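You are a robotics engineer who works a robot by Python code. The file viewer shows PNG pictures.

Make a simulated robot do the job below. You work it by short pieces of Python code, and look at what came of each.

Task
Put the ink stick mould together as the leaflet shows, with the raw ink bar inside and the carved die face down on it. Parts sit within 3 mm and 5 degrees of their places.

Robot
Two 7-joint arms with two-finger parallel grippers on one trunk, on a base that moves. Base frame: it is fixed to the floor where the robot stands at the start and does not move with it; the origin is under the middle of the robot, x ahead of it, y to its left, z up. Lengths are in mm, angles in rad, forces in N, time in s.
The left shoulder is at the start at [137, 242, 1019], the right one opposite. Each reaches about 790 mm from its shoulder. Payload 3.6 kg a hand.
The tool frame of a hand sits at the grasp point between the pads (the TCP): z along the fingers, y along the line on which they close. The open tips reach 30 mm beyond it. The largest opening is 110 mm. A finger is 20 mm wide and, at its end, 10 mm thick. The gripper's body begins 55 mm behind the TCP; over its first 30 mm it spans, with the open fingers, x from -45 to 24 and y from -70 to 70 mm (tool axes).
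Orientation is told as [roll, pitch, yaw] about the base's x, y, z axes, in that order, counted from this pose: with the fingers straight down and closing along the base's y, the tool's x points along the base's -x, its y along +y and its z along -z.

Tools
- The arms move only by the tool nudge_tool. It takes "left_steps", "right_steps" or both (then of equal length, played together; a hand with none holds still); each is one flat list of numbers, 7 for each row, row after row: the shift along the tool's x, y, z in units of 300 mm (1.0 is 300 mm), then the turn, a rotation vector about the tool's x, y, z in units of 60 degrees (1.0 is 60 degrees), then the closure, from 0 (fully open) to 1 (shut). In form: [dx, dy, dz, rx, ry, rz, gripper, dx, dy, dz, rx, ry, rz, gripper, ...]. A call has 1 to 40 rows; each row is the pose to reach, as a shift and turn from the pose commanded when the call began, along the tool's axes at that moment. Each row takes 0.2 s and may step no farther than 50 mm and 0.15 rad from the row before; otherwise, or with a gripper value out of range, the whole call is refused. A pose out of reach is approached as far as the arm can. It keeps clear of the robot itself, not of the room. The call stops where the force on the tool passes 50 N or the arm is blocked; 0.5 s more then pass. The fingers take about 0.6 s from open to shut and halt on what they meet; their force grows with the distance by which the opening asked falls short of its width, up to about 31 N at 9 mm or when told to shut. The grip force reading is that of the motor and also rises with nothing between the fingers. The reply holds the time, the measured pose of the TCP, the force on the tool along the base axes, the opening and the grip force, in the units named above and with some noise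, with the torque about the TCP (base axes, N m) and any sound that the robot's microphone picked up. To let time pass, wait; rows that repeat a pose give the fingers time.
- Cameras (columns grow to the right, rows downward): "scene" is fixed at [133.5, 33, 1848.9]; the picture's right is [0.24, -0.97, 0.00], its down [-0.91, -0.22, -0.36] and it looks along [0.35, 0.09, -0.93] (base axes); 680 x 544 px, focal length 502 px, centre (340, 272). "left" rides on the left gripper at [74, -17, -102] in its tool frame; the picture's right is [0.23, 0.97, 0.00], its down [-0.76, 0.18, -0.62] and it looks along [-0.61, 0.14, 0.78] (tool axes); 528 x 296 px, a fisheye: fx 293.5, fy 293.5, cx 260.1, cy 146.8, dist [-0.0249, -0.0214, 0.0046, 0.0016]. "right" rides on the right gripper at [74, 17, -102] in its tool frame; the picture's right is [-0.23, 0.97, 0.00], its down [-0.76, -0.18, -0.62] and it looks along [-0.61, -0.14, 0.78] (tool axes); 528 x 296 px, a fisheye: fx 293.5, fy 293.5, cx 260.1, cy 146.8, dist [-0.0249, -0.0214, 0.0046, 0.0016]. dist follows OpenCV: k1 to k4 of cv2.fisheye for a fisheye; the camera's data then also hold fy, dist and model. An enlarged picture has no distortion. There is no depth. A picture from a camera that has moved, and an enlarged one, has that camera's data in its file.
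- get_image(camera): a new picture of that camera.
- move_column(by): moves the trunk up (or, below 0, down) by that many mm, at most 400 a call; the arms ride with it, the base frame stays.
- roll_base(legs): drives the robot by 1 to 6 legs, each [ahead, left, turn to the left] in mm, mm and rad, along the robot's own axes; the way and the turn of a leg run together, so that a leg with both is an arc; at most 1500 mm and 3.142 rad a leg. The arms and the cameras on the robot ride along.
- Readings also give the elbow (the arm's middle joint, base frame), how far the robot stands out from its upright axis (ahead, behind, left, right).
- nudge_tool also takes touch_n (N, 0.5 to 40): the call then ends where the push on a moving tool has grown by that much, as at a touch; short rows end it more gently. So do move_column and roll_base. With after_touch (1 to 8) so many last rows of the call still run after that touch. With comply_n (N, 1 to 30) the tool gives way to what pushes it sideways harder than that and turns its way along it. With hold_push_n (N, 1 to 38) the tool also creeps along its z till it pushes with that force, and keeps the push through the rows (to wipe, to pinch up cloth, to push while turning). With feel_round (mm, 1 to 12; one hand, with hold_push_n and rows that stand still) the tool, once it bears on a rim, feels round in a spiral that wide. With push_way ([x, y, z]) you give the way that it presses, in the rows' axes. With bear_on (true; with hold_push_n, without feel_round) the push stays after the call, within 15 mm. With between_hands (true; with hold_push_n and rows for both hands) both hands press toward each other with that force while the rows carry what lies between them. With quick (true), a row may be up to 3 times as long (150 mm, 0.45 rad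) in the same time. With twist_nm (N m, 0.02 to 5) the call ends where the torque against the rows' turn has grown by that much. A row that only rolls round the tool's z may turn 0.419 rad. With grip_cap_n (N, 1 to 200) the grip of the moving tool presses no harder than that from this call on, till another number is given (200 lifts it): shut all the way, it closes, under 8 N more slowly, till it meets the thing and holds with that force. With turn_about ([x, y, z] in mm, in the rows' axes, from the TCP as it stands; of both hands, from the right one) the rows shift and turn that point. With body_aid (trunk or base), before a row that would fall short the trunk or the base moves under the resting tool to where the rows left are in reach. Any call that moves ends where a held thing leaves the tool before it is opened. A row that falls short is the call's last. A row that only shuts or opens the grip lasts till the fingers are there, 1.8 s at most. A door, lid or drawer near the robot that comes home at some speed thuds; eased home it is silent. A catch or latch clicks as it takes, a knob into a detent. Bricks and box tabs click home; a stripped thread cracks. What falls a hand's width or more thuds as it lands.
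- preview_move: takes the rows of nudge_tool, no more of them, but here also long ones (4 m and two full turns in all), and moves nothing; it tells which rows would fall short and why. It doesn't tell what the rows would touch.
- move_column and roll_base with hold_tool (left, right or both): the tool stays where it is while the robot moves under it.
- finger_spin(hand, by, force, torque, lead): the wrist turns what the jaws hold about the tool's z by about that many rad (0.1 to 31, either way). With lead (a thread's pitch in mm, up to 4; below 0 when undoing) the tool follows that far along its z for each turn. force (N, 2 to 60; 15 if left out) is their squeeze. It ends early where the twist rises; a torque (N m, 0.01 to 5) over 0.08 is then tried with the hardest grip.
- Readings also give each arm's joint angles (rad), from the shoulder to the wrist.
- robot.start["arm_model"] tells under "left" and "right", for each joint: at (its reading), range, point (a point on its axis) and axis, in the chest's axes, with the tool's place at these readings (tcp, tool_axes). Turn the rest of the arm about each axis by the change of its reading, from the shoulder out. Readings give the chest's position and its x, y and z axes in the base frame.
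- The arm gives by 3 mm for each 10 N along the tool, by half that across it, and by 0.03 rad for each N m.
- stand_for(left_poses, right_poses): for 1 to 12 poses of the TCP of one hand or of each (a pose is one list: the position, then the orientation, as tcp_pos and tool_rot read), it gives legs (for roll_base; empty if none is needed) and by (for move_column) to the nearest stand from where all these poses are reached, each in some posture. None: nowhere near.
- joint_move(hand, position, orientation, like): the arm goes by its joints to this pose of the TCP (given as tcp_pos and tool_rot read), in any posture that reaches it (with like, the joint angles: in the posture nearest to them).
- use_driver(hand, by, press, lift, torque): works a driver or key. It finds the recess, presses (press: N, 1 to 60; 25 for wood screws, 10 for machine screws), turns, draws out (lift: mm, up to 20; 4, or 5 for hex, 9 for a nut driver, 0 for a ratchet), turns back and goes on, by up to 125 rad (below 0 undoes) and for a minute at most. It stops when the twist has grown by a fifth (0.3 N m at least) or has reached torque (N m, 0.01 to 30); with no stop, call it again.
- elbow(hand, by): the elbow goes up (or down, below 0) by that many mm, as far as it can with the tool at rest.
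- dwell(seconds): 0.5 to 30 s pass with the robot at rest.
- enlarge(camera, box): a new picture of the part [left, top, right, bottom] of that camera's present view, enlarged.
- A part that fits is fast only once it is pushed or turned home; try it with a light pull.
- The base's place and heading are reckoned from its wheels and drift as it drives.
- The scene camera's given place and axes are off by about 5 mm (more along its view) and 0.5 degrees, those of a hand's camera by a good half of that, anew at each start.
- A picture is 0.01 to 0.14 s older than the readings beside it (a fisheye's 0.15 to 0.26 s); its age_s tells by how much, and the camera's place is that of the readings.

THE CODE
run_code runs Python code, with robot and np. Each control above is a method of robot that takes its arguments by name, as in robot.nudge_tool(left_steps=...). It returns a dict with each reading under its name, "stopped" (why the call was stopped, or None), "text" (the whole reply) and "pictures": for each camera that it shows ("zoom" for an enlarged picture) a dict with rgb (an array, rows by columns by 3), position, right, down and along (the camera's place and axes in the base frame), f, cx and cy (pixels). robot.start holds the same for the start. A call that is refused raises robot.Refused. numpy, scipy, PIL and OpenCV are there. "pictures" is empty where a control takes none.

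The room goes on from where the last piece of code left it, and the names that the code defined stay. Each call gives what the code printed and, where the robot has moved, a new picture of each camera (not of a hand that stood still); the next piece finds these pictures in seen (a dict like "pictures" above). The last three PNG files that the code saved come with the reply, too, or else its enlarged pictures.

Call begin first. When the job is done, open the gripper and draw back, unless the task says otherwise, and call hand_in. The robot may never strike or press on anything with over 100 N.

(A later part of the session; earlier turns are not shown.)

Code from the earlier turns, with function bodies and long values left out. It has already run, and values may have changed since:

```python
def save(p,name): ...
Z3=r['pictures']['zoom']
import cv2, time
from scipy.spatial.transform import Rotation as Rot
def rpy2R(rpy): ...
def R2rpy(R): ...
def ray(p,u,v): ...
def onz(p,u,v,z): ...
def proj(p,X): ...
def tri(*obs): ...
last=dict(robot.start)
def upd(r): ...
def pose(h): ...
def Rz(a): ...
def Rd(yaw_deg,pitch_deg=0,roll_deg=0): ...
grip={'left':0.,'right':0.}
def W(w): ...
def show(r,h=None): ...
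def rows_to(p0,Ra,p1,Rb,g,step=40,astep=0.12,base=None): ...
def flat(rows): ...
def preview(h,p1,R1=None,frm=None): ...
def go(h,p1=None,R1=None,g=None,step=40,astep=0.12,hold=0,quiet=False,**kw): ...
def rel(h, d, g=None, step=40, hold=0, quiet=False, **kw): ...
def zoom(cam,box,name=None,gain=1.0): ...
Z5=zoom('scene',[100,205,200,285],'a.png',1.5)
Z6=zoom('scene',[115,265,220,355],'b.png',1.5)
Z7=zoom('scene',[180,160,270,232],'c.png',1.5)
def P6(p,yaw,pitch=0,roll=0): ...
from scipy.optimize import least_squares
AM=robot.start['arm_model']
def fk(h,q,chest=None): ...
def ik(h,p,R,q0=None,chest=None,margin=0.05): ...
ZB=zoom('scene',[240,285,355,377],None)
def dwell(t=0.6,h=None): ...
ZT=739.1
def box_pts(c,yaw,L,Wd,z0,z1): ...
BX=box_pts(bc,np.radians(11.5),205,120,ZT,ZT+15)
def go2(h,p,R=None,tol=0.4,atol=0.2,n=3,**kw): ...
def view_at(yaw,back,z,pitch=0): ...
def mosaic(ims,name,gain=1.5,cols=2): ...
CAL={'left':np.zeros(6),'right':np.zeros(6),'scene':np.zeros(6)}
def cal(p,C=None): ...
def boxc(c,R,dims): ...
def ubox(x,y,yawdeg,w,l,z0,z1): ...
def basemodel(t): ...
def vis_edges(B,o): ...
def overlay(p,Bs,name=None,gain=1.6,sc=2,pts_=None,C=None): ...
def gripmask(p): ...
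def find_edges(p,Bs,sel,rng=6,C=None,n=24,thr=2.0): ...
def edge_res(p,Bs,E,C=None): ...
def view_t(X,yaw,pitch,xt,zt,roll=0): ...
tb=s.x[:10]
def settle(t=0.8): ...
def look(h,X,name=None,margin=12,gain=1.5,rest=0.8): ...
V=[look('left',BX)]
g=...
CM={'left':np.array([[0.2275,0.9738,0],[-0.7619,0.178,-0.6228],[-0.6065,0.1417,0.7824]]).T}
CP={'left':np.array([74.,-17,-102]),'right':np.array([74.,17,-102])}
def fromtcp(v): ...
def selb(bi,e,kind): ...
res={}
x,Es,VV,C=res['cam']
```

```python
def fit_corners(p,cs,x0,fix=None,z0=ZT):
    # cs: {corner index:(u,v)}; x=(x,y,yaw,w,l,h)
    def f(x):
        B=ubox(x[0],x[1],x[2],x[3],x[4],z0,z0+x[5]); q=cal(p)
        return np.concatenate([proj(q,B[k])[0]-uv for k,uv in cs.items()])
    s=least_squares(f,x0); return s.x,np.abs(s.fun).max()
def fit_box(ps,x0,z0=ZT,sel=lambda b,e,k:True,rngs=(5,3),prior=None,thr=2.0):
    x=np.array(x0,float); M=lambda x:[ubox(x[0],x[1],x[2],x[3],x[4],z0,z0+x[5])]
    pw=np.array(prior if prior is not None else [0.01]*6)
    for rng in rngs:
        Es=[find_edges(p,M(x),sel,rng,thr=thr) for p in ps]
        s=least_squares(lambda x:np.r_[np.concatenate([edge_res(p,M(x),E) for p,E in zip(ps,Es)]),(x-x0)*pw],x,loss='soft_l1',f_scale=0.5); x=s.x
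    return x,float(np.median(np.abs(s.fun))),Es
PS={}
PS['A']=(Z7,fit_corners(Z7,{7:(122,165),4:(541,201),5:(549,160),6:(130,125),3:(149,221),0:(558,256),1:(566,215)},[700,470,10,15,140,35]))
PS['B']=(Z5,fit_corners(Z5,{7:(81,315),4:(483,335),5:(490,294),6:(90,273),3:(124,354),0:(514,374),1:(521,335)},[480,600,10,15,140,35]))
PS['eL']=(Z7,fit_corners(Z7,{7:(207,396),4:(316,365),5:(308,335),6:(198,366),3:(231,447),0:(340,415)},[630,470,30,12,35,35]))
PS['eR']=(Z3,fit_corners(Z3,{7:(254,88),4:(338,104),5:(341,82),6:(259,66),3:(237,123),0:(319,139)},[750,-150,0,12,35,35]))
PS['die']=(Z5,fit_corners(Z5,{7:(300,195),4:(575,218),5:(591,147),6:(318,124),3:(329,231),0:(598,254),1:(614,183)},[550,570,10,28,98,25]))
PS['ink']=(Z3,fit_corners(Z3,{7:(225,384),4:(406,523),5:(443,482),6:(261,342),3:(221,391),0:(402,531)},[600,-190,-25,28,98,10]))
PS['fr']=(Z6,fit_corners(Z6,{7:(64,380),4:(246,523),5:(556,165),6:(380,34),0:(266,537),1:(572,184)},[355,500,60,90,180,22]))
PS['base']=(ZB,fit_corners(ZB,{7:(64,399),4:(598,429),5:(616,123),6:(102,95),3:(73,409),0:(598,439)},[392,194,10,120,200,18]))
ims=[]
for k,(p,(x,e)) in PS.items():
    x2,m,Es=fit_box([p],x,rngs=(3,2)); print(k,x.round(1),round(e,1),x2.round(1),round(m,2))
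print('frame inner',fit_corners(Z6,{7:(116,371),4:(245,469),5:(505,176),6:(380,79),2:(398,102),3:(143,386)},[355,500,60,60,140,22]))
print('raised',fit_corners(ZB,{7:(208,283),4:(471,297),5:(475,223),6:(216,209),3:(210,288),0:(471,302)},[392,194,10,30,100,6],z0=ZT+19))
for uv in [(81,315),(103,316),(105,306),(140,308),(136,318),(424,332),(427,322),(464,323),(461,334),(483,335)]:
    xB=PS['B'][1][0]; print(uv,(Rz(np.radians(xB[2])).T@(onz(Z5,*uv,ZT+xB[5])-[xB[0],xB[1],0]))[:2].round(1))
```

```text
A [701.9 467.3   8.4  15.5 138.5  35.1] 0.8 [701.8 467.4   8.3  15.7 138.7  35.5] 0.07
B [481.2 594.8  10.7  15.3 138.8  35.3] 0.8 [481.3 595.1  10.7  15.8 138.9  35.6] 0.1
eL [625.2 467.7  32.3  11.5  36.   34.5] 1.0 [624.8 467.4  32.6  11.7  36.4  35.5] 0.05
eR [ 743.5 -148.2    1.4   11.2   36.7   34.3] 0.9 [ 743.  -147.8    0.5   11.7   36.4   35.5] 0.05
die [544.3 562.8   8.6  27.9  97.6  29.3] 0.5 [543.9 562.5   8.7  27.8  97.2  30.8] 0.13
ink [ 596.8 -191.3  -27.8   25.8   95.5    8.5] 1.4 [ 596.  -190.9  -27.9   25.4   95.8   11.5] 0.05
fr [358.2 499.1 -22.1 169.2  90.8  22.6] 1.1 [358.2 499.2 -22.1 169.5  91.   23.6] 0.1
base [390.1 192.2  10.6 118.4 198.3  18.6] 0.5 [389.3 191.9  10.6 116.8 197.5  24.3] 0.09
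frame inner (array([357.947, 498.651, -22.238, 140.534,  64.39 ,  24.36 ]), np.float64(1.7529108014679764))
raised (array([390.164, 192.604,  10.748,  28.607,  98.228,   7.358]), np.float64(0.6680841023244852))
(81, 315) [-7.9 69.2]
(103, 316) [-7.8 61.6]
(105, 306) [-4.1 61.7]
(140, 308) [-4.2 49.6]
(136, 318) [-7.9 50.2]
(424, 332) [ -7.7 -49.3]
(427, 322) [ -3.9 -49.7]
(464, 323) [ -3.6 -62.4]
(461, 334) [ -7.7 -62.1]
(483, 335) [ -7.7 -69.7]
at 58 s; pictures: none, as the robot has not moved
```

```python
r=go('left',[420,330,900],Rd(-40),hold=1); settle()
def hz(h,box,name=None,gain=1.8):
    z=zoom(h,box,name,gain); z['cam']=h; z['tool']=pose(h); return z
F1=hz('left',[90,50,190,150]); F2=hz('left',[330,95,430,195])
F3=hz('left',[60,160,190,250]); F4=hz('left',[340,200,470,290])
mosaic([F1['rgb'],F2['rgb'],F3['rgb'],F4['rgb']],'a.png',gain=2.0)
for F in (F1,F2,F3,F4): print(F['f'],F['cx'],F['cy'],F['tool'][1].T@F['along'],F['tool'][1].T@F['right'])
```

```text
stop=None | left p=[421.1 329.7 899.1] rot=[  0.2  -0.5 -40.2] F=[0.7, 0.1, 0.1] T=[0.0, 0.01, 0.04] w=110.2 gf=0.0
    ["left joints allow a turn about the tool's z of: [3.491, -2.793]"]
1160.4 810.7 487.4 [-0.608  0.141  0.781] [0.227 0.974 0.001]
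1231.0 -299.8 272.8 [-0.608  0.141  0.781] [0.227 0.974 0.001]
821.3 728.4 57.2 [-0.608  0.141  0.781] [0.227 0.974 0.001]
710.8 -201.5 -52.0 [-0.608  0.141  0.781] [0.227 0.974 0.001]
at 61 s; pictures: scene, left, a.png
```

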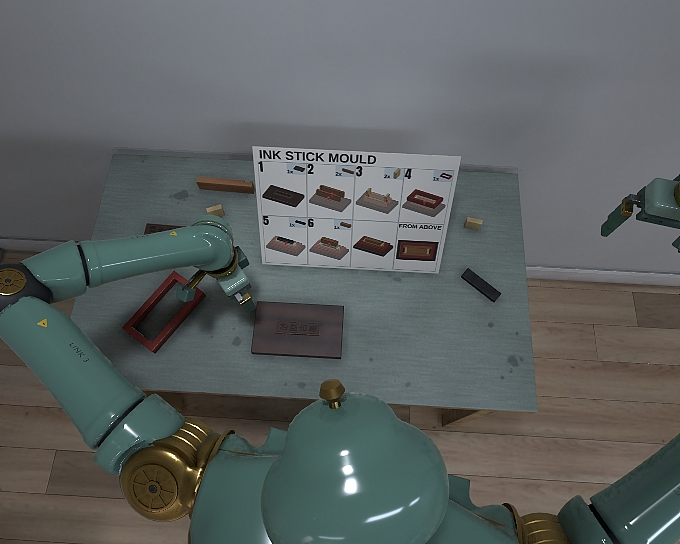

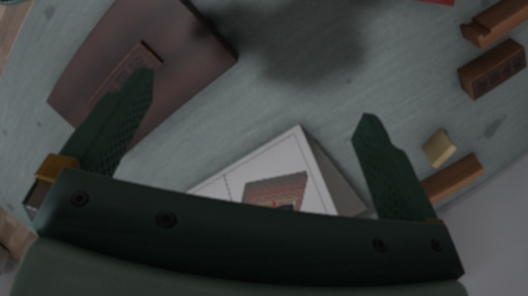

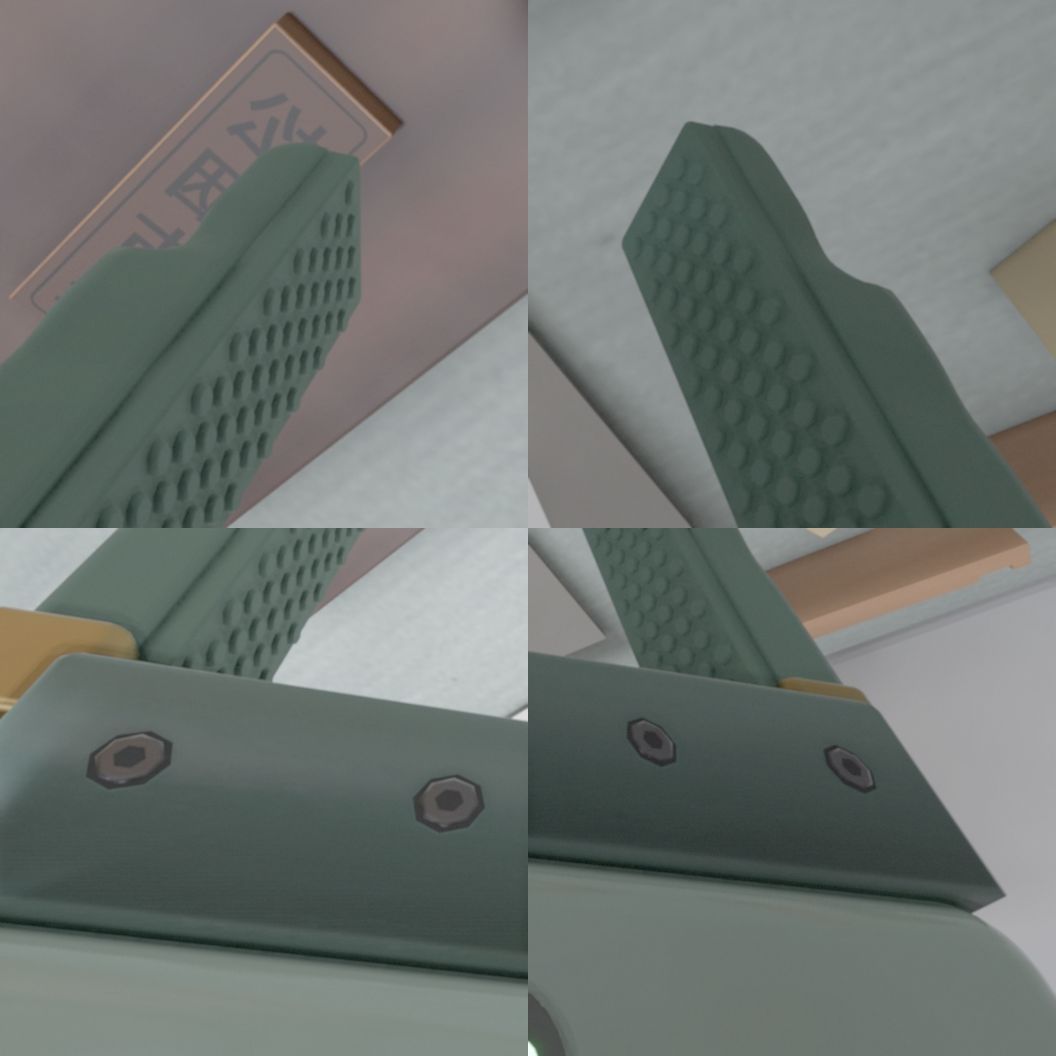

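```python
def intool(F):
    q=dict(F); q['tool']=(np.zeros(3),np.eye(3)); return fromtcp(q)
FT=[intool(F) for F in (F1,F2,F3,F4)]
def fingres(c,y):
    a,sx,sz,s1,s2,zt=y; C={'left':c}
    o=[(0,[a,-55.1,zt],358.5,156),(1,[a,55.1,zt],161,121),(0,[-a,-55.1,zt],361,299),(1,[-a,55.1,zt],94,243),
       (2,[sx,-s2,sz],129,231),(2,[sx,-s1,sz],449,272),(3,[sx,s1,sz],124,212),(3,[sx,s2,sz],323,241)]
    return np.concatenate([proj(cal(FT[i],C),X)[0]-[u,v] for i,X,u,v in o])
s=least_squares(lambda x:np.r_[fingres(x[:6],x[6:]),x[:3]/3,x[3:6]/10,(x[11]-30)*3],np.r_[np.zeros(6),10,22,-62,25,50,30]); print(s.x,s.fun.round(1))
yf=s.x[6:]
for name,VV in [('cam',V),('tcp',[fromtcp(v) for v in V])]:
    x=np.r_[res[name][0],yf]
    for rng in (5,4):
        C=dict(CAL);C['left']=x[10:16]
        Es=[find_edges(v,basemodel(x[:10]),lambda b,e,k:b==0 and k==1 and e[0]>=4,rng,C) for v in VV]
        def f(x):
            C=dict(CAL);C['left']=x[10:16];B=basemodel(x[:10])
            return np.r_[0.25*np.concatenate([edge_res(v,B,E,C) for v,E in zip(VV,Es)]),x[10:13]/3,x[13:16]/10,(x[5]-739.1),fingres(x[10:16],x[16:]),x[21]-30,x[7:10]-[29,99.5,765]]
        s=least_squares(f,x,loss='soft_l1',f_scale=1); x=s.x
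    print(name,x,np.median(np.abs(s.fun[:-30]))*4,fingres(x[10:16],x[16:]).round(1)); res[name+'2']=x
```

```text
[ -0.744   0.169   4.451  -0.411  -2.068   0.322   9.523  22.966 -62.534  24.938  45.47   29.945] [ 0.5  0.3 -0.2 -0.4 -0.5  0.2  0.2 -0.   0.  -1.5 -0.   1.4  0.1  0.9 -0.2 -0.8 -0.2  0.1  1.5 -0.  -0.2  0.  -0.2]
cam [391.902 193.911  10.882 117.624 197.016 739.1   758.121  29.     99.5   765.     -1.715  -0.077   4.541  -1.74    5.434  -0.622   9.49   21.937 -61.85
  25.122  45.789  30.54 ] 0.9937181135396798 [ 0.6  0.3 -0.7 -0.3 -1.   0.2  0.2  0.2 -0.2 -1.1  0.2  1.6  0.4  0.8 -0.4 -1.1]
tcp [392.637 194.202  10.806 116.903 195.316 739.1   761.372  29.     99.5   765.     -0.669   0.529   3.337   1.733  -2.385   1.393   9.527  23.553 -63.992
  24.649  44.986  28.888] 0.4859162421827779 [ 0.8  0.3  0.  -0.4 -0.1  0.1  0.5  0.1  0.2 -2.4 -0.2  0.8 -0.3  1.1  0.2 -0.3]
at 61 s; pictures: none, as the robot has not moved
```

```python
CAL['left']=np.array([-0.7,0.3,3.3,0,-2,0.5])
_look=look
def look(h,X,name=None,margin=12,gain=1.5,rest=0.6):
    z=_look(h,X,name,margin,gain,rest)
    return fromtcp(z) if h!='scene' else z
def fit_pose(ps,x0,dims,z0=ZT,sel=lambda b,e,k:k==1,rngs=(14,8,4),name='a.png',thr=2.0,sc=2):
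    x=np.array(x0,float); M=lambda x:[ubox(x[0],x[1],x[2],dims[0],dims[1],z0,z0+dims[2])]
    for rng in rngs:
        Es=[find_edges(p,M(x),sel,rng,thr=thr) for p in ps]
        s=least_squares(lambda x:np.r_[np.concatenate([edge_res(p,M(x),E) for p,E in zip(ps,Es)]),(x-x0)*0.05],x,loss='soft_l1',f_scale=0.7); x=s.x
    if name: mosaic([overlay(p,M(x),sc=sc,pts_=[e[3] for e in E]) for p,E in zip(ps,Es)],name,gain=1,cols=min(2,len(ps)))
    print('fit',x.round(2),'med',round(float(np.median(np.abs(s.fun))),2),'n',len(s.fun))
    return x
DB=(15.8,139.5,36)
xB=np.array([483.5,596.8,10.8])
preview('left',[*xB[:2],860],Rd(xB[2]-90))
r=go('left',[440,480,900],Rd(-60),g=W(44))
r=go2('left',np.array([*xB[:2],850]),Rd(xB[2]-90))
LB=look('left',ubox(*xB,16,140,ZT,ZT+36))
xB=fit_pose([LB],xB,DB)
```

```text
every row is in reach
stop=None | left p=[437.2 481.1 901.1] rot=[ -0.1  -0.1 -60.2] F=[0.5, -0.4, 0.3] T=[-0.01, 0.0, 0.0] w=43.9 gf=0.1
    ["left joints allow a turn about the tool's z of: [2.618, -4.014]"]
stop=None | left p=[483.8 597.  851.2] rot=[  0.    0.1 -79.3] F=[0.5, -0.1, 0.0] T=[0.0, 0.0, 0.01] w=43.9 gf=0.1
    ["left joints allow a turn about the tool's z of: [1.571, -4.538]"]
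fit [483.83 600.14  11.03] med 0.81 n 69
at 66 s; pictures: scene, left, a.png
```

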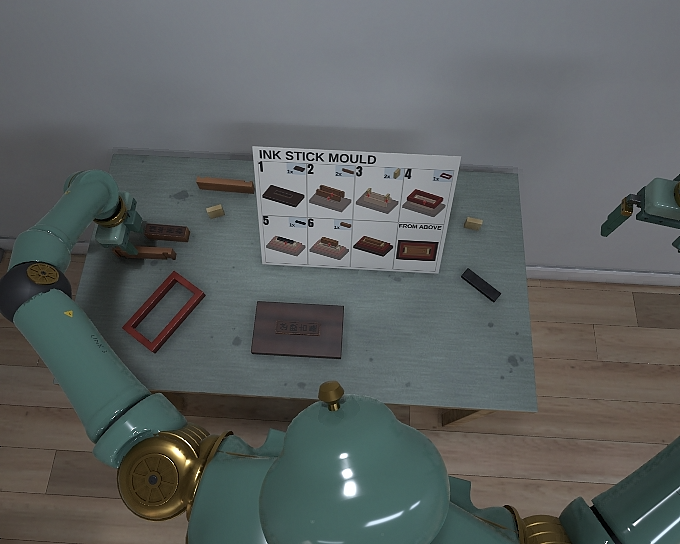

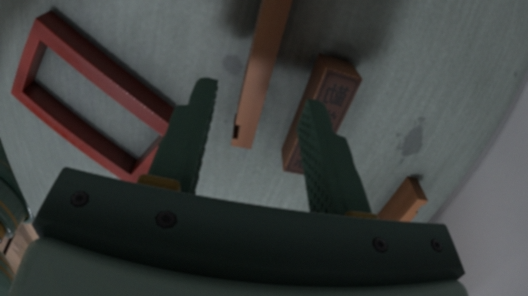

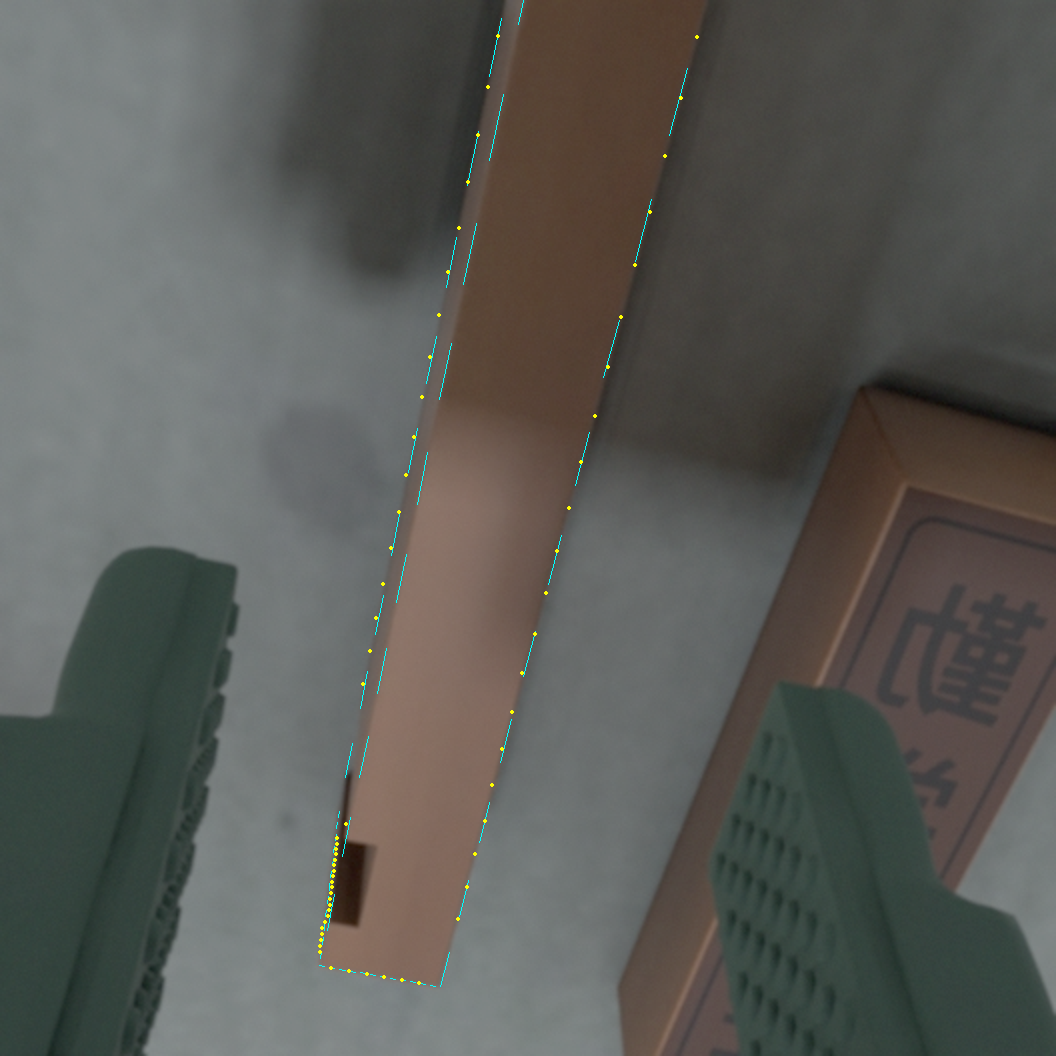

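```python
r=go('left',[483.8,598.5,786],Rd(11-90),step=10,touch_n=6)
r=go2('left',np.array([483.8,598.5,786]),Rd(11-90),n=2)
LB2=look('left',ubox(*xB,16,140,ZT,ZT+36))
xB2=fit_pose([LB,LB2],xB,DB)
```

```text
stop=None | left p=[482.9 596.1 821.7] rot=[  0.   -0.3 -79. ] F=[-0.8, 0.5, -1.5] T=[-0.01, 0.03, 0.02] w=43.9 gf=0.1
    ['left hand out of reach, approached as far as the arm can: row 4 (row 4: joint 1, 5 at its end (1 is at the shoulder); short by 8.0 mm and 0.0 rad)', "left joints allow a turn about the tool's z of: [1.396, -4.538]"]
stop=None | left p=[479.2 594.3 815.2] rot=[  0.3   0.  -79. ] F=[0.0, -0.4, -0.1] T=[-0.01, -0.03, -0.01] w=43.9 gf=0.1
    ['left hand out of reach, approached as far as the arm can: row 1 (row 1: joint 1, 5 at its end (1 is at the shoulder); short by 31.0 mm and 0.0 rad)', "left joints allow a turn about the tool's z of: [1.396, -4.538]"]
fit [483.04 599.57  11.94] med 1.07 n 102
at 70 s; pictures: scene, left
```

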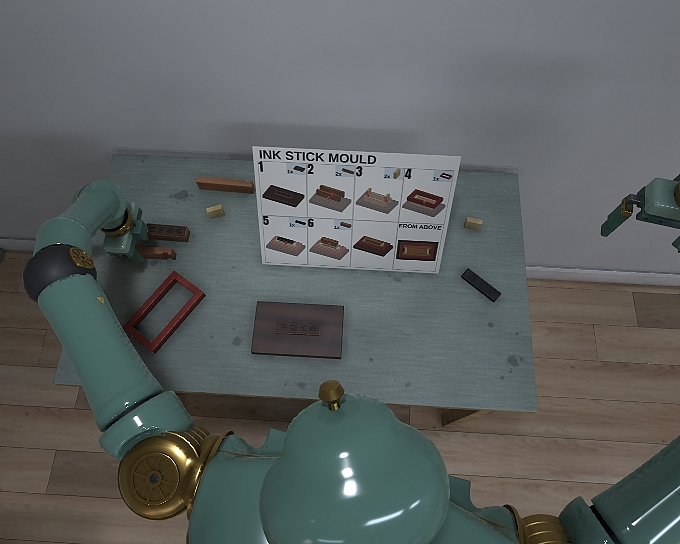

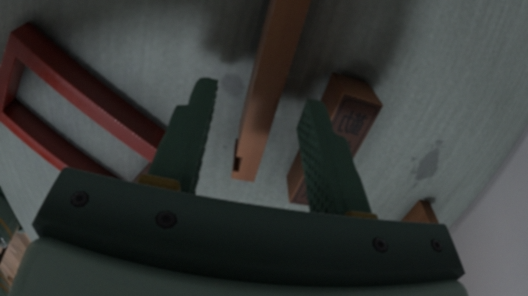

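```python
print(last['left_joint angles'],last['left_elbow'],last['chest position'])
class Short(Exception): pass
def go(h,p1=None,R1=None,g=None,step=40,astep=0.12,hold=0,quiet=False,check=True,**kw):
    p0,Ra=pose(h); R1=Ra if R1 is None else R1; p1=p0 if p1 is None else np.array(p1,float)
    gg=grip[h] if g is None else g
    rows=rows_to(p0,Ra,p1,R1,gg,step,astep)
    if check and (np.linalg.norm(p1-p0)>3 or len(rows)>1):
        t=robot.preview_move(**{h+'_steps':flat(rows)})['text']
        if 'every row is in reach' not in t: raise Short(t)
    grip[h]=gg
    rows+= [rows[-1]]*hold
    assert len(rows)<=40,len(rows)
    r=upd(robot.nudge_tool(**{h+'_steps':flat(rows)},**kw))
    if not quiet or r['stopped'] or 'out of reach' in r['text']: show(r,h)
    return r
def show(r,h=None):
    s='stop=%s'%(str(r.get('stopped'))[:90])
    for hh in ([h] if h else ['left','right']):
        s+=' | %s p=%s rot=%s F=%s T=%s w=%s gf=%s q=%s'%(hh,np.array(r[hh+'_tcp_pos']),np.degrees(r[hh+'_tool_rot']).round(1),r[hh+'_contact_force'],r[hh+'_torque'],r[hh+'_gripper_width'],r[hh+'_gripper_force'],np.round(r[hh+'_joint angles'],1))
    print(s)
    extra=[l for l in r['text'].split('\n') if not any(l.startswith(k) for k in ['time','left_','right_','trunk travel','robot x','stands out','chest','left joints allow','right joints allow','stopped in row'])]
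    if extra: print('   ',extra)
r=rel('left',[-10,-10,60])
r=upd(robot.elbow(hand='left',by=-150)); show(r,'left'); print(r['left_elbow'])
preview('left',[483.8,598.5,786],Rd(11-90))
```

```text
[-1.171, 2.248, 0.215, 0.983, 2.847, -0.96, -1.578] [277.9, 478.2, 1184.0] [58.2, 0.4, 1167.6]
stop=None | left p=[469.9 585.3 876.5] rot=[  0.5   0.3 -79. ] F=[0.9, -0.2, 0.3] T=[0.01, -0.02, 0.01] w=43.9 gf=0.0 q=[-0.9  2.1  0.2  1.2  2.6 -1.1 -1.4]
stop=None | left p=[469.8 585.2 876.3] rot=[  0.3   0.1 -79. ] F=[-0.1, 0.7, 0.5] T=[0.01, -0.01, 0.01] w=43.9 gf=0.0 q=[-1.2  1.9  0.9  1.2  2.2 -1.3 -1.1]
    ['left hand out of reach, approached as far as the arm can: row 1']
[206.2, 526.5, 1180.6]
left hand would fall short: row 3 (row 3: joint 1, 5 at its end (1 is at the shoulder); short by 29.0 mm and 0.0 rad; another posture of the arm reaches the last pose; with body_aid the robot looks for a place from which the rows are in reach)
at 73 s; pictures: scene, left
```

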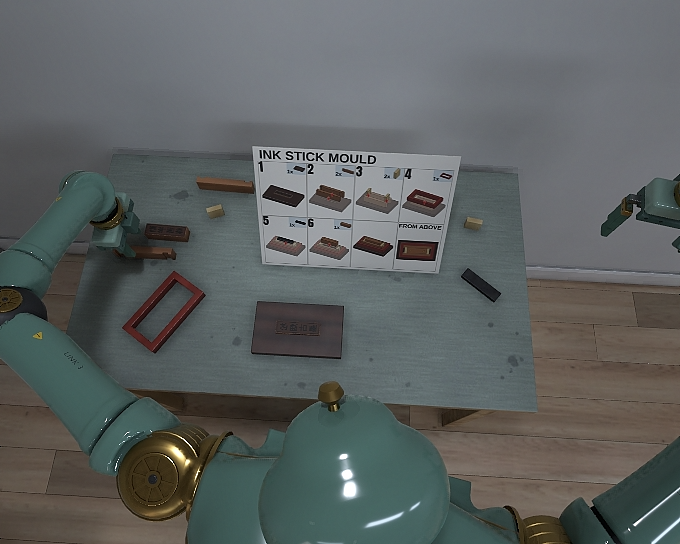

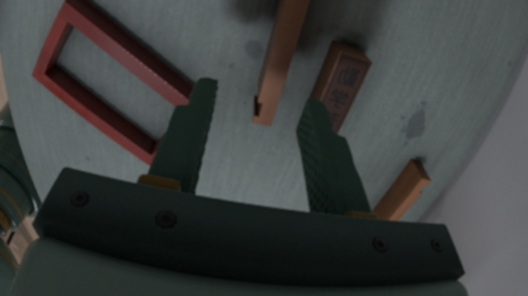

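```python
def margins(h,q):
    rg=np.array(AM[h]['range']); return np.minimum(q-rg[:,0],rg[:,1]-q)
def iks(h,p,R,n=25,chest=None,seed=0,top=5,pr=True):
    rg=np.array(AM[h]['range']); rs=np.random.RandomState(seed); out=[]
    for i in range(n):
        q0=rg[:,0]+(rg[:,1]-rg[:,0])*(0.15+0.7*rs.rand(7))
        def f(q):
            P,RR,_=fk(h,q,chest); return np.r_[P-p,200*Rot.from_matrix(RR@R.T).as_rotvec(),3*np.clip(0.7-margins(h,q),0,None)]
        s=least_squares(f,q0,bounds=(rg[:,0],rg[:,1]),max_nfev=40)
        if np.linalg.norm(s.fun[:6])<1: out.append((margins(h,s.x).min(),s.x,fk(h,s.x,chest)[2][3]))
    out.sort(key=lambda t:-t[0]); 
    if pr:
        for m,q,e in out[:top]: print(round(m,2),q.round(2),e.round(0))
    return out
t=time.time()
print('B');o=iks('left',np.array([483.8,598.5,786]),Rd(-79),n=14,top=10)
print('base');o=iks('left',np.array([392,194,810]),Rd(-79),n=14,top=10)
print(time.time()-t)
```

```text
B
0.8 [ 0.8   0.61  0.31  0.83  0.93 -2.02 -1.31] [250. 427. 982.]
0.8 [ 0.78  0.8  -0.15  0.83  1.33 -1.88 -1.2 ] [ 229.  464. 1004.]
0.8 [ 1.    1.02 -0.95  0.83  1.78 -1.56 -1.19] [ 225.  497. 1058.]
0.8 [ 1.11  1.05 -1.19  0.83  1.89 -1.47 -1.21] [ 229.  500. 1072.]
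0.8 [ 1.21  1.07 -1.41  0.83 -1.95  1.4   1.1 ] [ 233.  502. 1084.]
0.74 [ 1.04  0.34  1.04  0.83  0.03 -1.93 -1.72] [308. 369. 996.]
0.72 [1.07 0.32 1.12 0.83 1.85 1.9  0.15] [ 314.  365. 1001.]
0.7 [ 1.07  1.04 -1.1   0.83 -2.16  1.5   1.06] [ 228.  499. 1067.]
0.69 [1.44 0.29 1.87 0.83 1.23 1.46 0.16] [ 354.  359. 1074.]
0.68 [ 1.2   0.28  1.38  0.83 -0.42 -1.76 -1.93] [ 333.  356. 1023.]
base
0.45 [ 0.77  0.74 -1.    2.06  1.65 -2.14  0.43] [233. 434. 973.]
0.45 [ 0.77  0.74 -0.99  2.06  1.65 -2.14  0.43] [233. 434. 973.]
0.45 [ 0.77  0.74 -0.99  2.06  1.65 -2.14  0.43] [232. 434. 973.]
0.45 [ 0.76  0.73 -0.98  2.06  1.65 -2.15  0.43] [231. 433. 971.]
0.4 [ 1.38  0.83 -1.73  2.06 -2.46  1.58  2.6 ] [ 294.  454. 1082.]
0.4 [ 1.38  0.83 -1.73  2.06 -2.46  1.58  2.6 ] [ 294.  454. 1082.]
0.14 [ 0.44  0.44 -0.53  2.06  2.55  2.72  1.32] [181. 363. 896.]
4.557267904281616
at 73 s; pictures: none, as the robot has not moved
```

```python
r=go('left',[420,580,1000],Rd(-79))
q,e=ik('left',np.array([420,580,1000.]),Rd(-79),q0=[1.0,1.3,-0.95,1.5,1.78,-1.7,-0.9]); print(q,e,fk('left',q)[2][3])
r=upd(robot.joint_move(hand='left',position=[420,580,1000],orientation=[0,0,float(np.radians(-79))],like=[float(x) for x in q])); show(r,'left'); print(r['left_elbow'])
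preview('left',[483.8,598.5,786],Rd(11-90))
```

```text
stop=None | left p=[ 419.7  579.9 1001. ] rot=[  0.6   0.2 -79.1] F=[0.7, 0.8, -0.3] T=[-0.03, -0.03, 0.01] w=43.9 gf=0.1 q=[-0.7  1.7  0.8  1.5  2.2 -1.9 -0.8]
[ 1.171  1.465 -0.881  1.484  2.216 -2.094 -0.67 ] 0.0020595542743284006 [ 134.114  549.486 1156.14 ]
stop=None | left p=[ 420.   580.2 1001.9] rot=[  0.1  -0.2 -79.2] F=[0.9, 0.3, -0.3] T=[-0.03, 0.09, 0.03] w=43.9 gf=0.1 q=[-1.2  1.6  1.4  1.5  2.3 -2.  -0.7]
[130.7, 548.6, 1166.7]
left hand would fall short: row 6 (row 6: joint 1, 5 at its end (1 is at the shoulder); short by 24.0 mm and 0.0 rad; another posture of the arm reaches the last pose; with body_aid the robot looks for a place from which the rows are in reach)
at 78 s; pictures: scene, left
```

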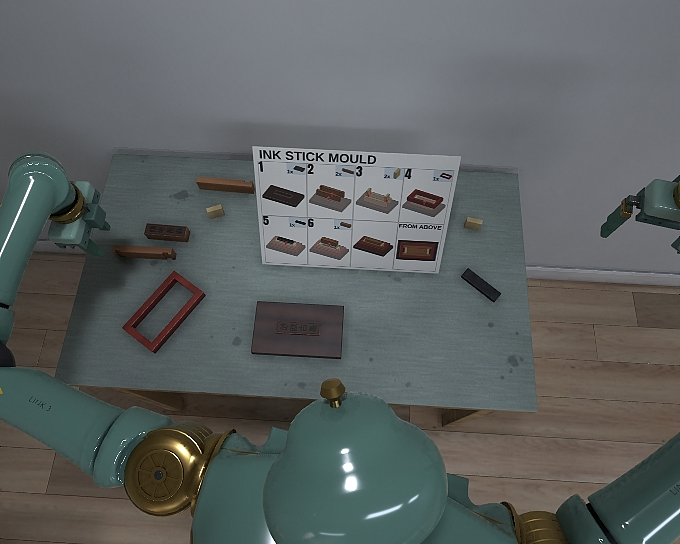

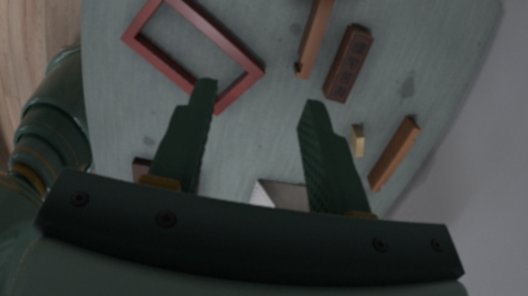

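```python
print(r['text'])
pt=np.array([450,540,930.])
q,e=ik('left',pt,Rd(-79),q0=[1.0,1.0,-0.8,1.3,1.78,-1.9,-0.8]); print(q,e,fk('left',q)[2][3])
r=upd(robot.joint_move(hand='left',position=list(pt),orientation=[0,0,float(np.radians(-79))],like=[float(x) for x in q])); show(r,'left'); print(r['left_elbow'])
preview('left',[483.8,598.5,786],Rd(11-90))
```

```text
time: 78.1
left_tcp_pos: [420.0, 580.2, 1001.9]
left_tool_rot: [0.002, -0.003, -1.382]
left_contact_force: [0.9, 0.3, -0.3]
left_torque: [-0.03, 0.09, 0.03]
left_gripper_width: 43.9
left_gripper_force: 0.1
left_joint angles: [-1.175, 1.639, 1.438, 1.499, 2.265, -2.039, -0.702]
left_elbow: [130.7, 548.6, 1166.7]
right_tcp_pos: [582.1, -355.3, 1155.1]
right_tool_rot: [0.005, -0.002, -0.001]
right_contact_force: [0.5, 0.5, 0.0]
right_torque: [-0.06, 0.12, 0.01]
right_gripper_width: 110.0
right_gripper_force: 0.0
right_joint angles: [2.257, 0.712, -1.88, 1.082, 2.686, -2.224, 1.138]
right_elbow: [308.0, -427.1, 1274.8]
trunk travel left (down, up): [-277.0, 486.0]
robot x, y, heading: [-0.7, 1.2, 0.005]
stands out: [639.0, 270.0, 677.0, 494.0]
chest position: [63.0, 0.2, 1160.5]
chest axes: [[0.985, 0.0, -0.1726], [0.0, 1.0, -0.0002], [0.1726, 0.0002, 0.985]]
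[ 0.993  1.351 -0.782  1.522  2.065 -1.972 -0.625] 0.000798853276403437 [ 160.617  541.92  1112.179]
stop=None | left p=[449.9 541.2 929.5] rot=[ -0.2   0.2 -79. ] F=[-0.4, 0.6, 0.2] T=[0.02, 0.0, 0.01] w=43.9 gf=0.1 q=[ 1.   1.3 -0.8  1.5  2.1 -2.  -0.6]
[159.6, 539.5, 1112.9]
every row is in reach
at 83 s; pictures: scene, left
```

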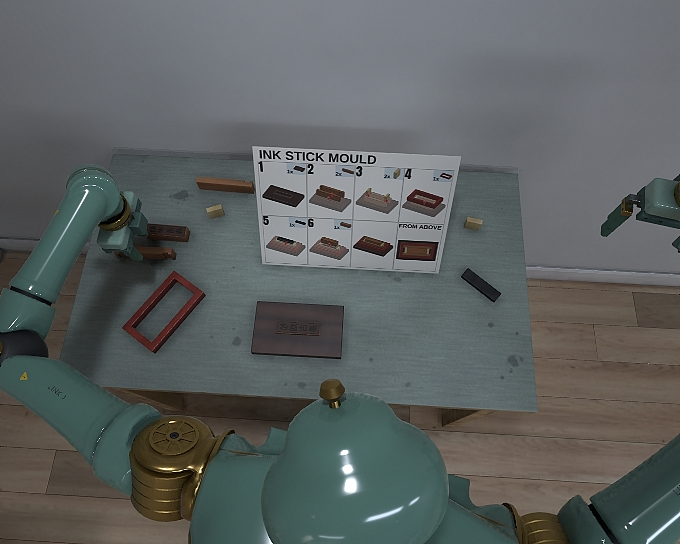

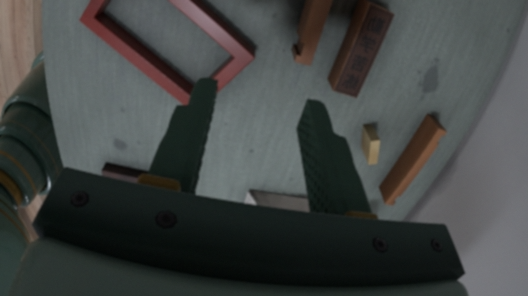

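```python
r=go2('left',np.array([483.8,598.5,820]),Rd(11-90),n=1)
LB2=look('left',ubox(*xB,16,140,ZT,ZT+36))
xB2=fit_pose([LB2],xB,DB,name=None)
r=go('left',[xB2[0]+0.2,598.5,786],Rd(11-90),step=10,touch_n=6)
LB3=look('left',ubox(*xB,16,140,ZT,ZT+36))
xB3=fit_pose([LB3],xB,DB)
```

```text
stop=None | left p=[484.1 598.1 820. ] rot=[  0.1  -0.1 -79. ] F=[1.3, 0.5, 0.1] T=[0.05, 0.01, 0.0] w=43.9 gf=0.2 q=[ 0.9  1.1 -0.8  1.   1.8 -1.7 -1.1]
fit [483.72 600.81  11.1 ] med 0.69 n 73
stop=None | left p=[481.6 598.  786.5] rot=[  0.1  -0.1 -78.8] F=[-0.3, -0.8, -0.2] T=[0.02, 0.05, -0.04] w=43.9 gf=0.0 q=[ 0.9  1.  -0.8  0.9  1.7 -1.6 -1.2]
fit [480.97 605.48  10.84] med 0.25 n 66
at 87 s; pictures: scene, left, a.png
```

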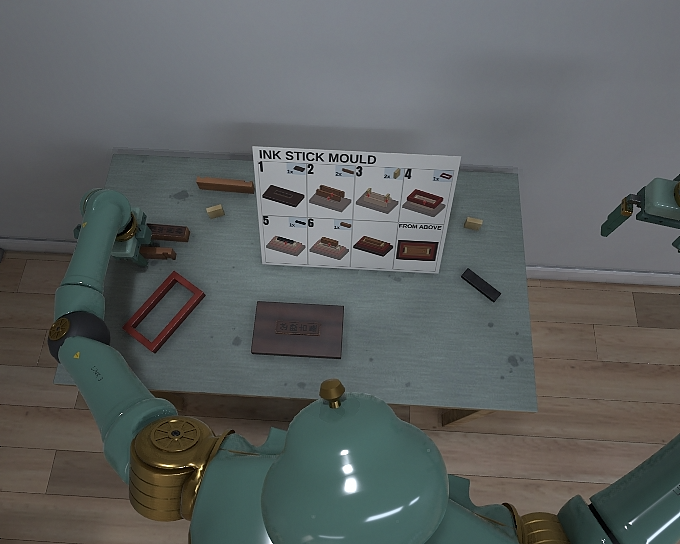

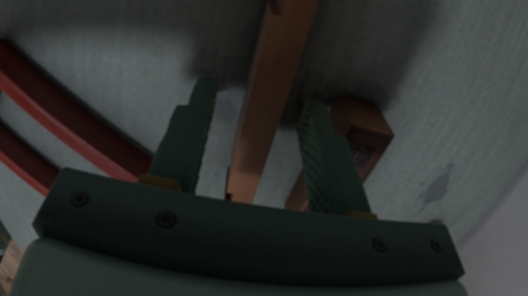

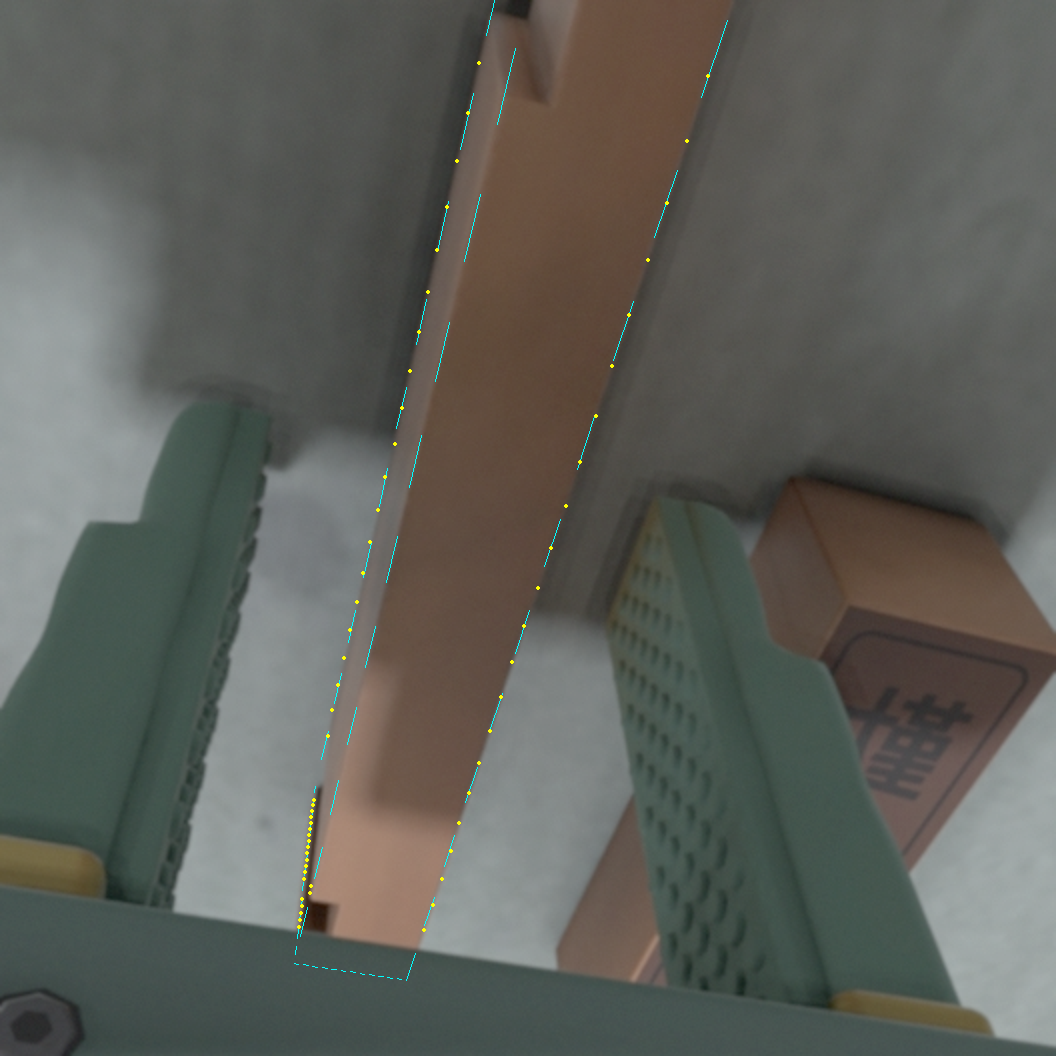

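```python
def tl(p,X): return p['tool'][1].T@(np.array(X)-p['tool'][0])
q=cal(LB3)
for uv in [(550/2,103/2),(335/2,906/2)]: print(tl(LB3,onz(q,*uv,ZT+36)))
print(tl(LB3,[*xB3[:2],ZT+36]))
def setgrip(h,g,hold=2,**kw):
    grip[h]=g; r=upd(robot.nudge_tool(**{h+'_steps':[0,0,0,0,0,0,g]*(1+hold)},**kw)); show(r,h); return r
r=setgrip('left',W(22)); r=setgrip('left',1.0,grip_cap_n=20)
r=rel('left',[0,0,12],step=6); r=rel('left',[0,0,60])
HB=hz('left',[170,0,370,210],'a.png')
```

```text
[50.847 -3.184 11.637]
[-49.429  -3.875  11.734]
[ 7.591  0.693 11.695]
stop=None | left p=[481.7 597.9 786.7] rot=[  0.1  -0.1 -79. ] F=[-0.5, 0.1, 0.9] T=[0.01, 0.03, 0.0] w=22.0 gf=0.0 q=[ 0.9  1.  -0.8  0.9  1.7 -1.6 -1.2]
stop=None | left p=[483.3 598.2 787.4] rot=[  0.   -0.1 -78.8] F=[0.1, -1.2, 1.8] T=[-0.04, 0.04, 0.0] w=15.2 gf=19.2 q=[ 0.9  1.  -0.8  0.9  1.7 -1.7 -1.2]
stop=None | left p=[484.5 597.4 798.4] rot=[  0.1  -0.1 -78.8] F=[-1.1, 0.0, -0.3] T=[0.03, -0.02, 0.0] w=15.2 gf=19.0 q=[ 0.9  1.  -0.7  0.9  1.7 -1.7 -1.1]
stop=None | left p=[483.8 596.8 859.2] rot=[  0.1  -0.2 -79. ] F=[0.1, -0.6, -0.6] T=[-0.01, -0.01, -0.03] w=15.2 gf=19.5 q=[ 1.   1.1 -0.7  1.1  1.8 -1.8 -1. ]
at 91 s; pictures: scene, left, a.png
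```

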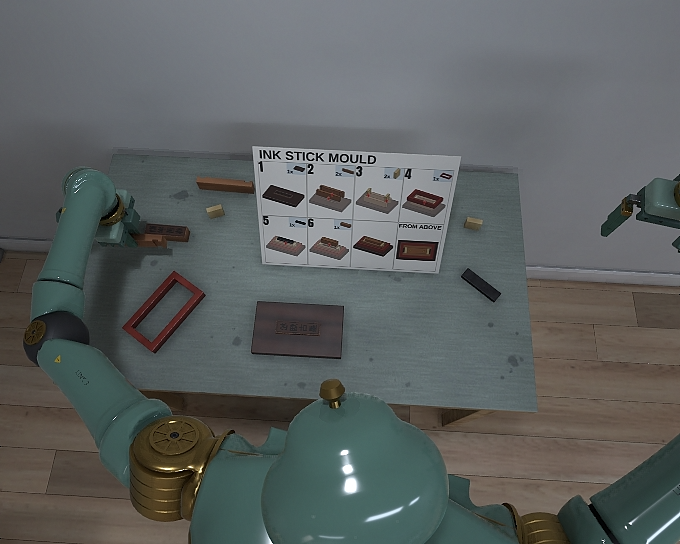

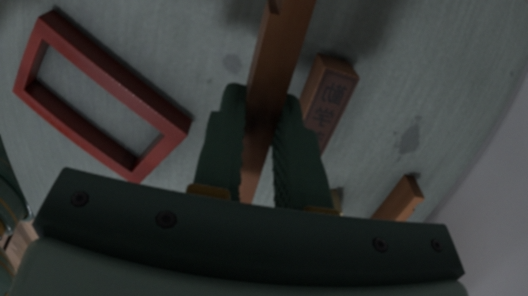

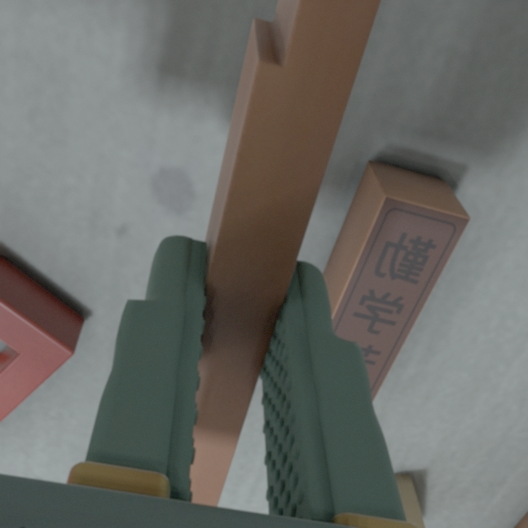

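```python
r=upd(robot.nudge_tool(left_steps=[0,0,0,0,0,0,1.0],grip_cap_n=200))
bp=np.array([392.3,194.1,10.8])
def bpt(u,v,z,bp_=None):
    b=bp if bp_ is None else bp_
    return np.r_[b[:2],0]+Rz(np.radians(b[2]))@np.array([u,v,z])
r=go('left',[440,400,870],Rd(bp[2]-90))
r=go2('left',bpt(23.5,0,835),Rd(bp[2]-90),n=1)
P1=look('left',BX,'a.png')
def bm(b,zb=758.6): return basemodel([b[0],b[1],b[2],119,199,ZT,zb,29,99.3,zb+7])
overlay(P1,bm(bp),'a.png');
SC=look('scene',BX,'b.png',rest=0)
```

```text
stop=None | left p=[440.4 401.3 868.2] rot=[ -0.3   0.3 -79.3] F=[0.0, 0.4, -0.2] T=[-0.01, -0.01, 0.0] w=15.2 gf=19.3 q=[ 0.9  1.2 -0.9  1.9  1.9 -1.9 -0.2]
stop=None | left p=[414.3 198.6 835.9] rot=[  0.3  -0.1 -79.3] F=[-0.3, 0.1, -0.5] T=[0.0, 0.01, -0.02] w=15.2 gf=19.1 q=[ 1.   0.8 -1.1  2.1  1.8 -2.1  0.4]
at 96 s; pictures: scene, left, a.png, b.png
```

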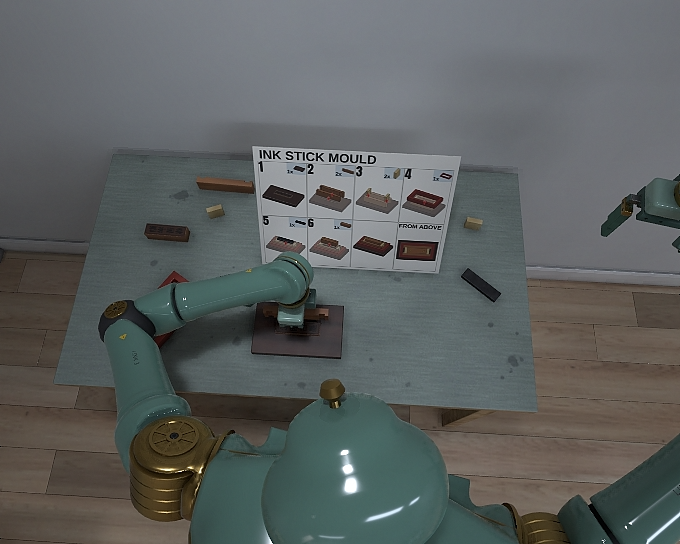

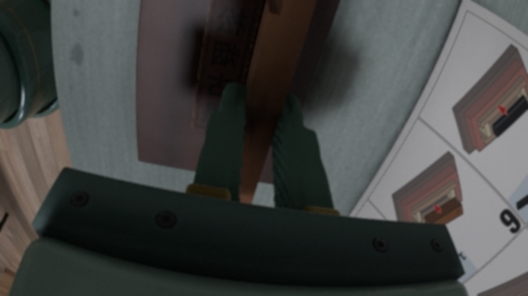

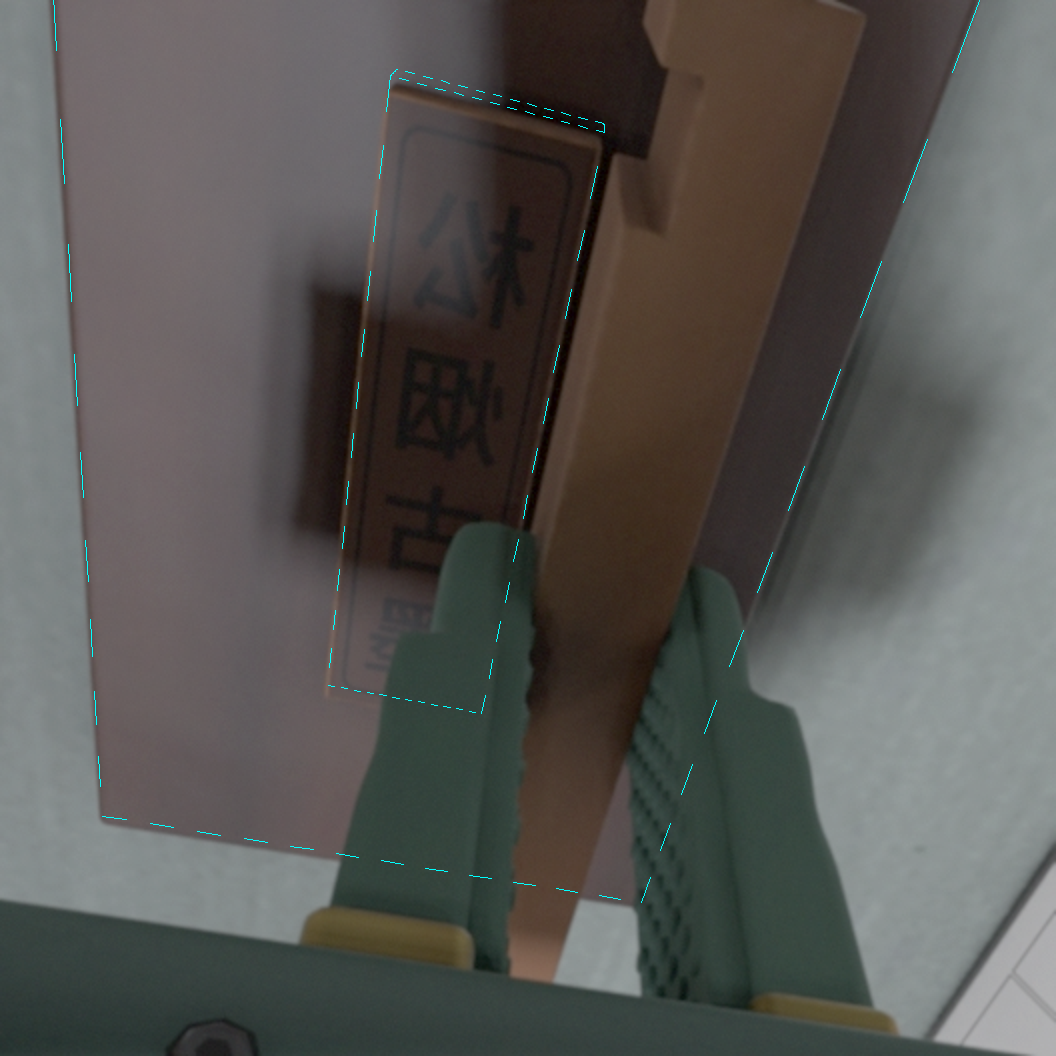

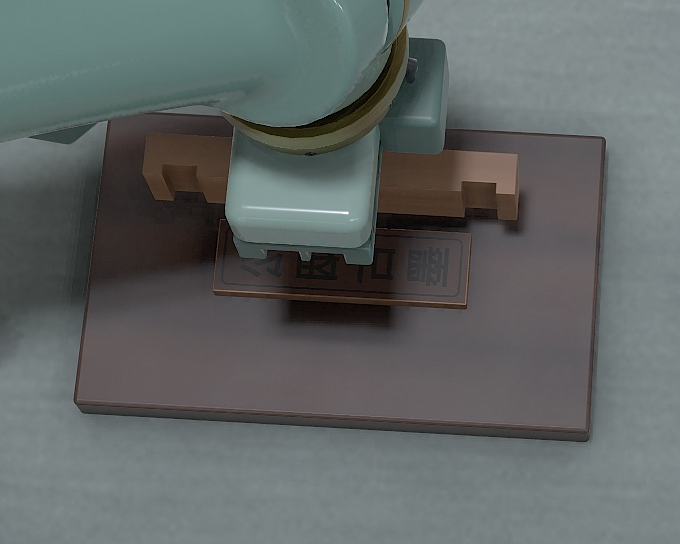

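```python
SBOX=[262,298,336,357]
def sview(name=None,box=None,gain=1.7):
    z=zoom('scene',box or SBOX,name,gain); z['cam']='scene'; return z
# scene-frame base pose from the empty base
xs,m,Es=fit_box([ZB],[390.15,192.5,10.7,28.6,98.3,7.2],z0=ZT+18.7,rngs=(3,2),prior=[.01,.01,.01,.01,.01,5]); print(xs,m)
xs2,m,Es=fit_box([ZB],[390.15,192.3,10.7,118.4,198.3,18.7],rngs=(3,2),prior=[.01,.01,.01,.01,.01,15],sel=lambda b,e,k:k==1); print(xs2,m)
r=go('left',bpt(24.3,-1.5,817),Rd(bp[2]-90),step=6,touch_n=4); settle()
S1=sview('a.png')
print(pose('left')[0])
```

```text
[390.593 192.719  10.6    28.96   97.658   7.129] 0.23340960950804018
[390.092 192.63   10.589 118.5   198.363  18.705] 0.060446530932851766
stop=None | left p=[417.6 197.1 816.4] rot=[ -0.3  -0.1 -78.9] F=[0.1, 0.2, -0.7] T=[-0.03, -0.04, 0.0] w=15.2 gf=18.5 q=[ 1.   0.8 -1.1  2.   1.7 -2.   0.4]
[417.6 197.4 816.6]
at 98 s; pictures: scene, left, a.png
```

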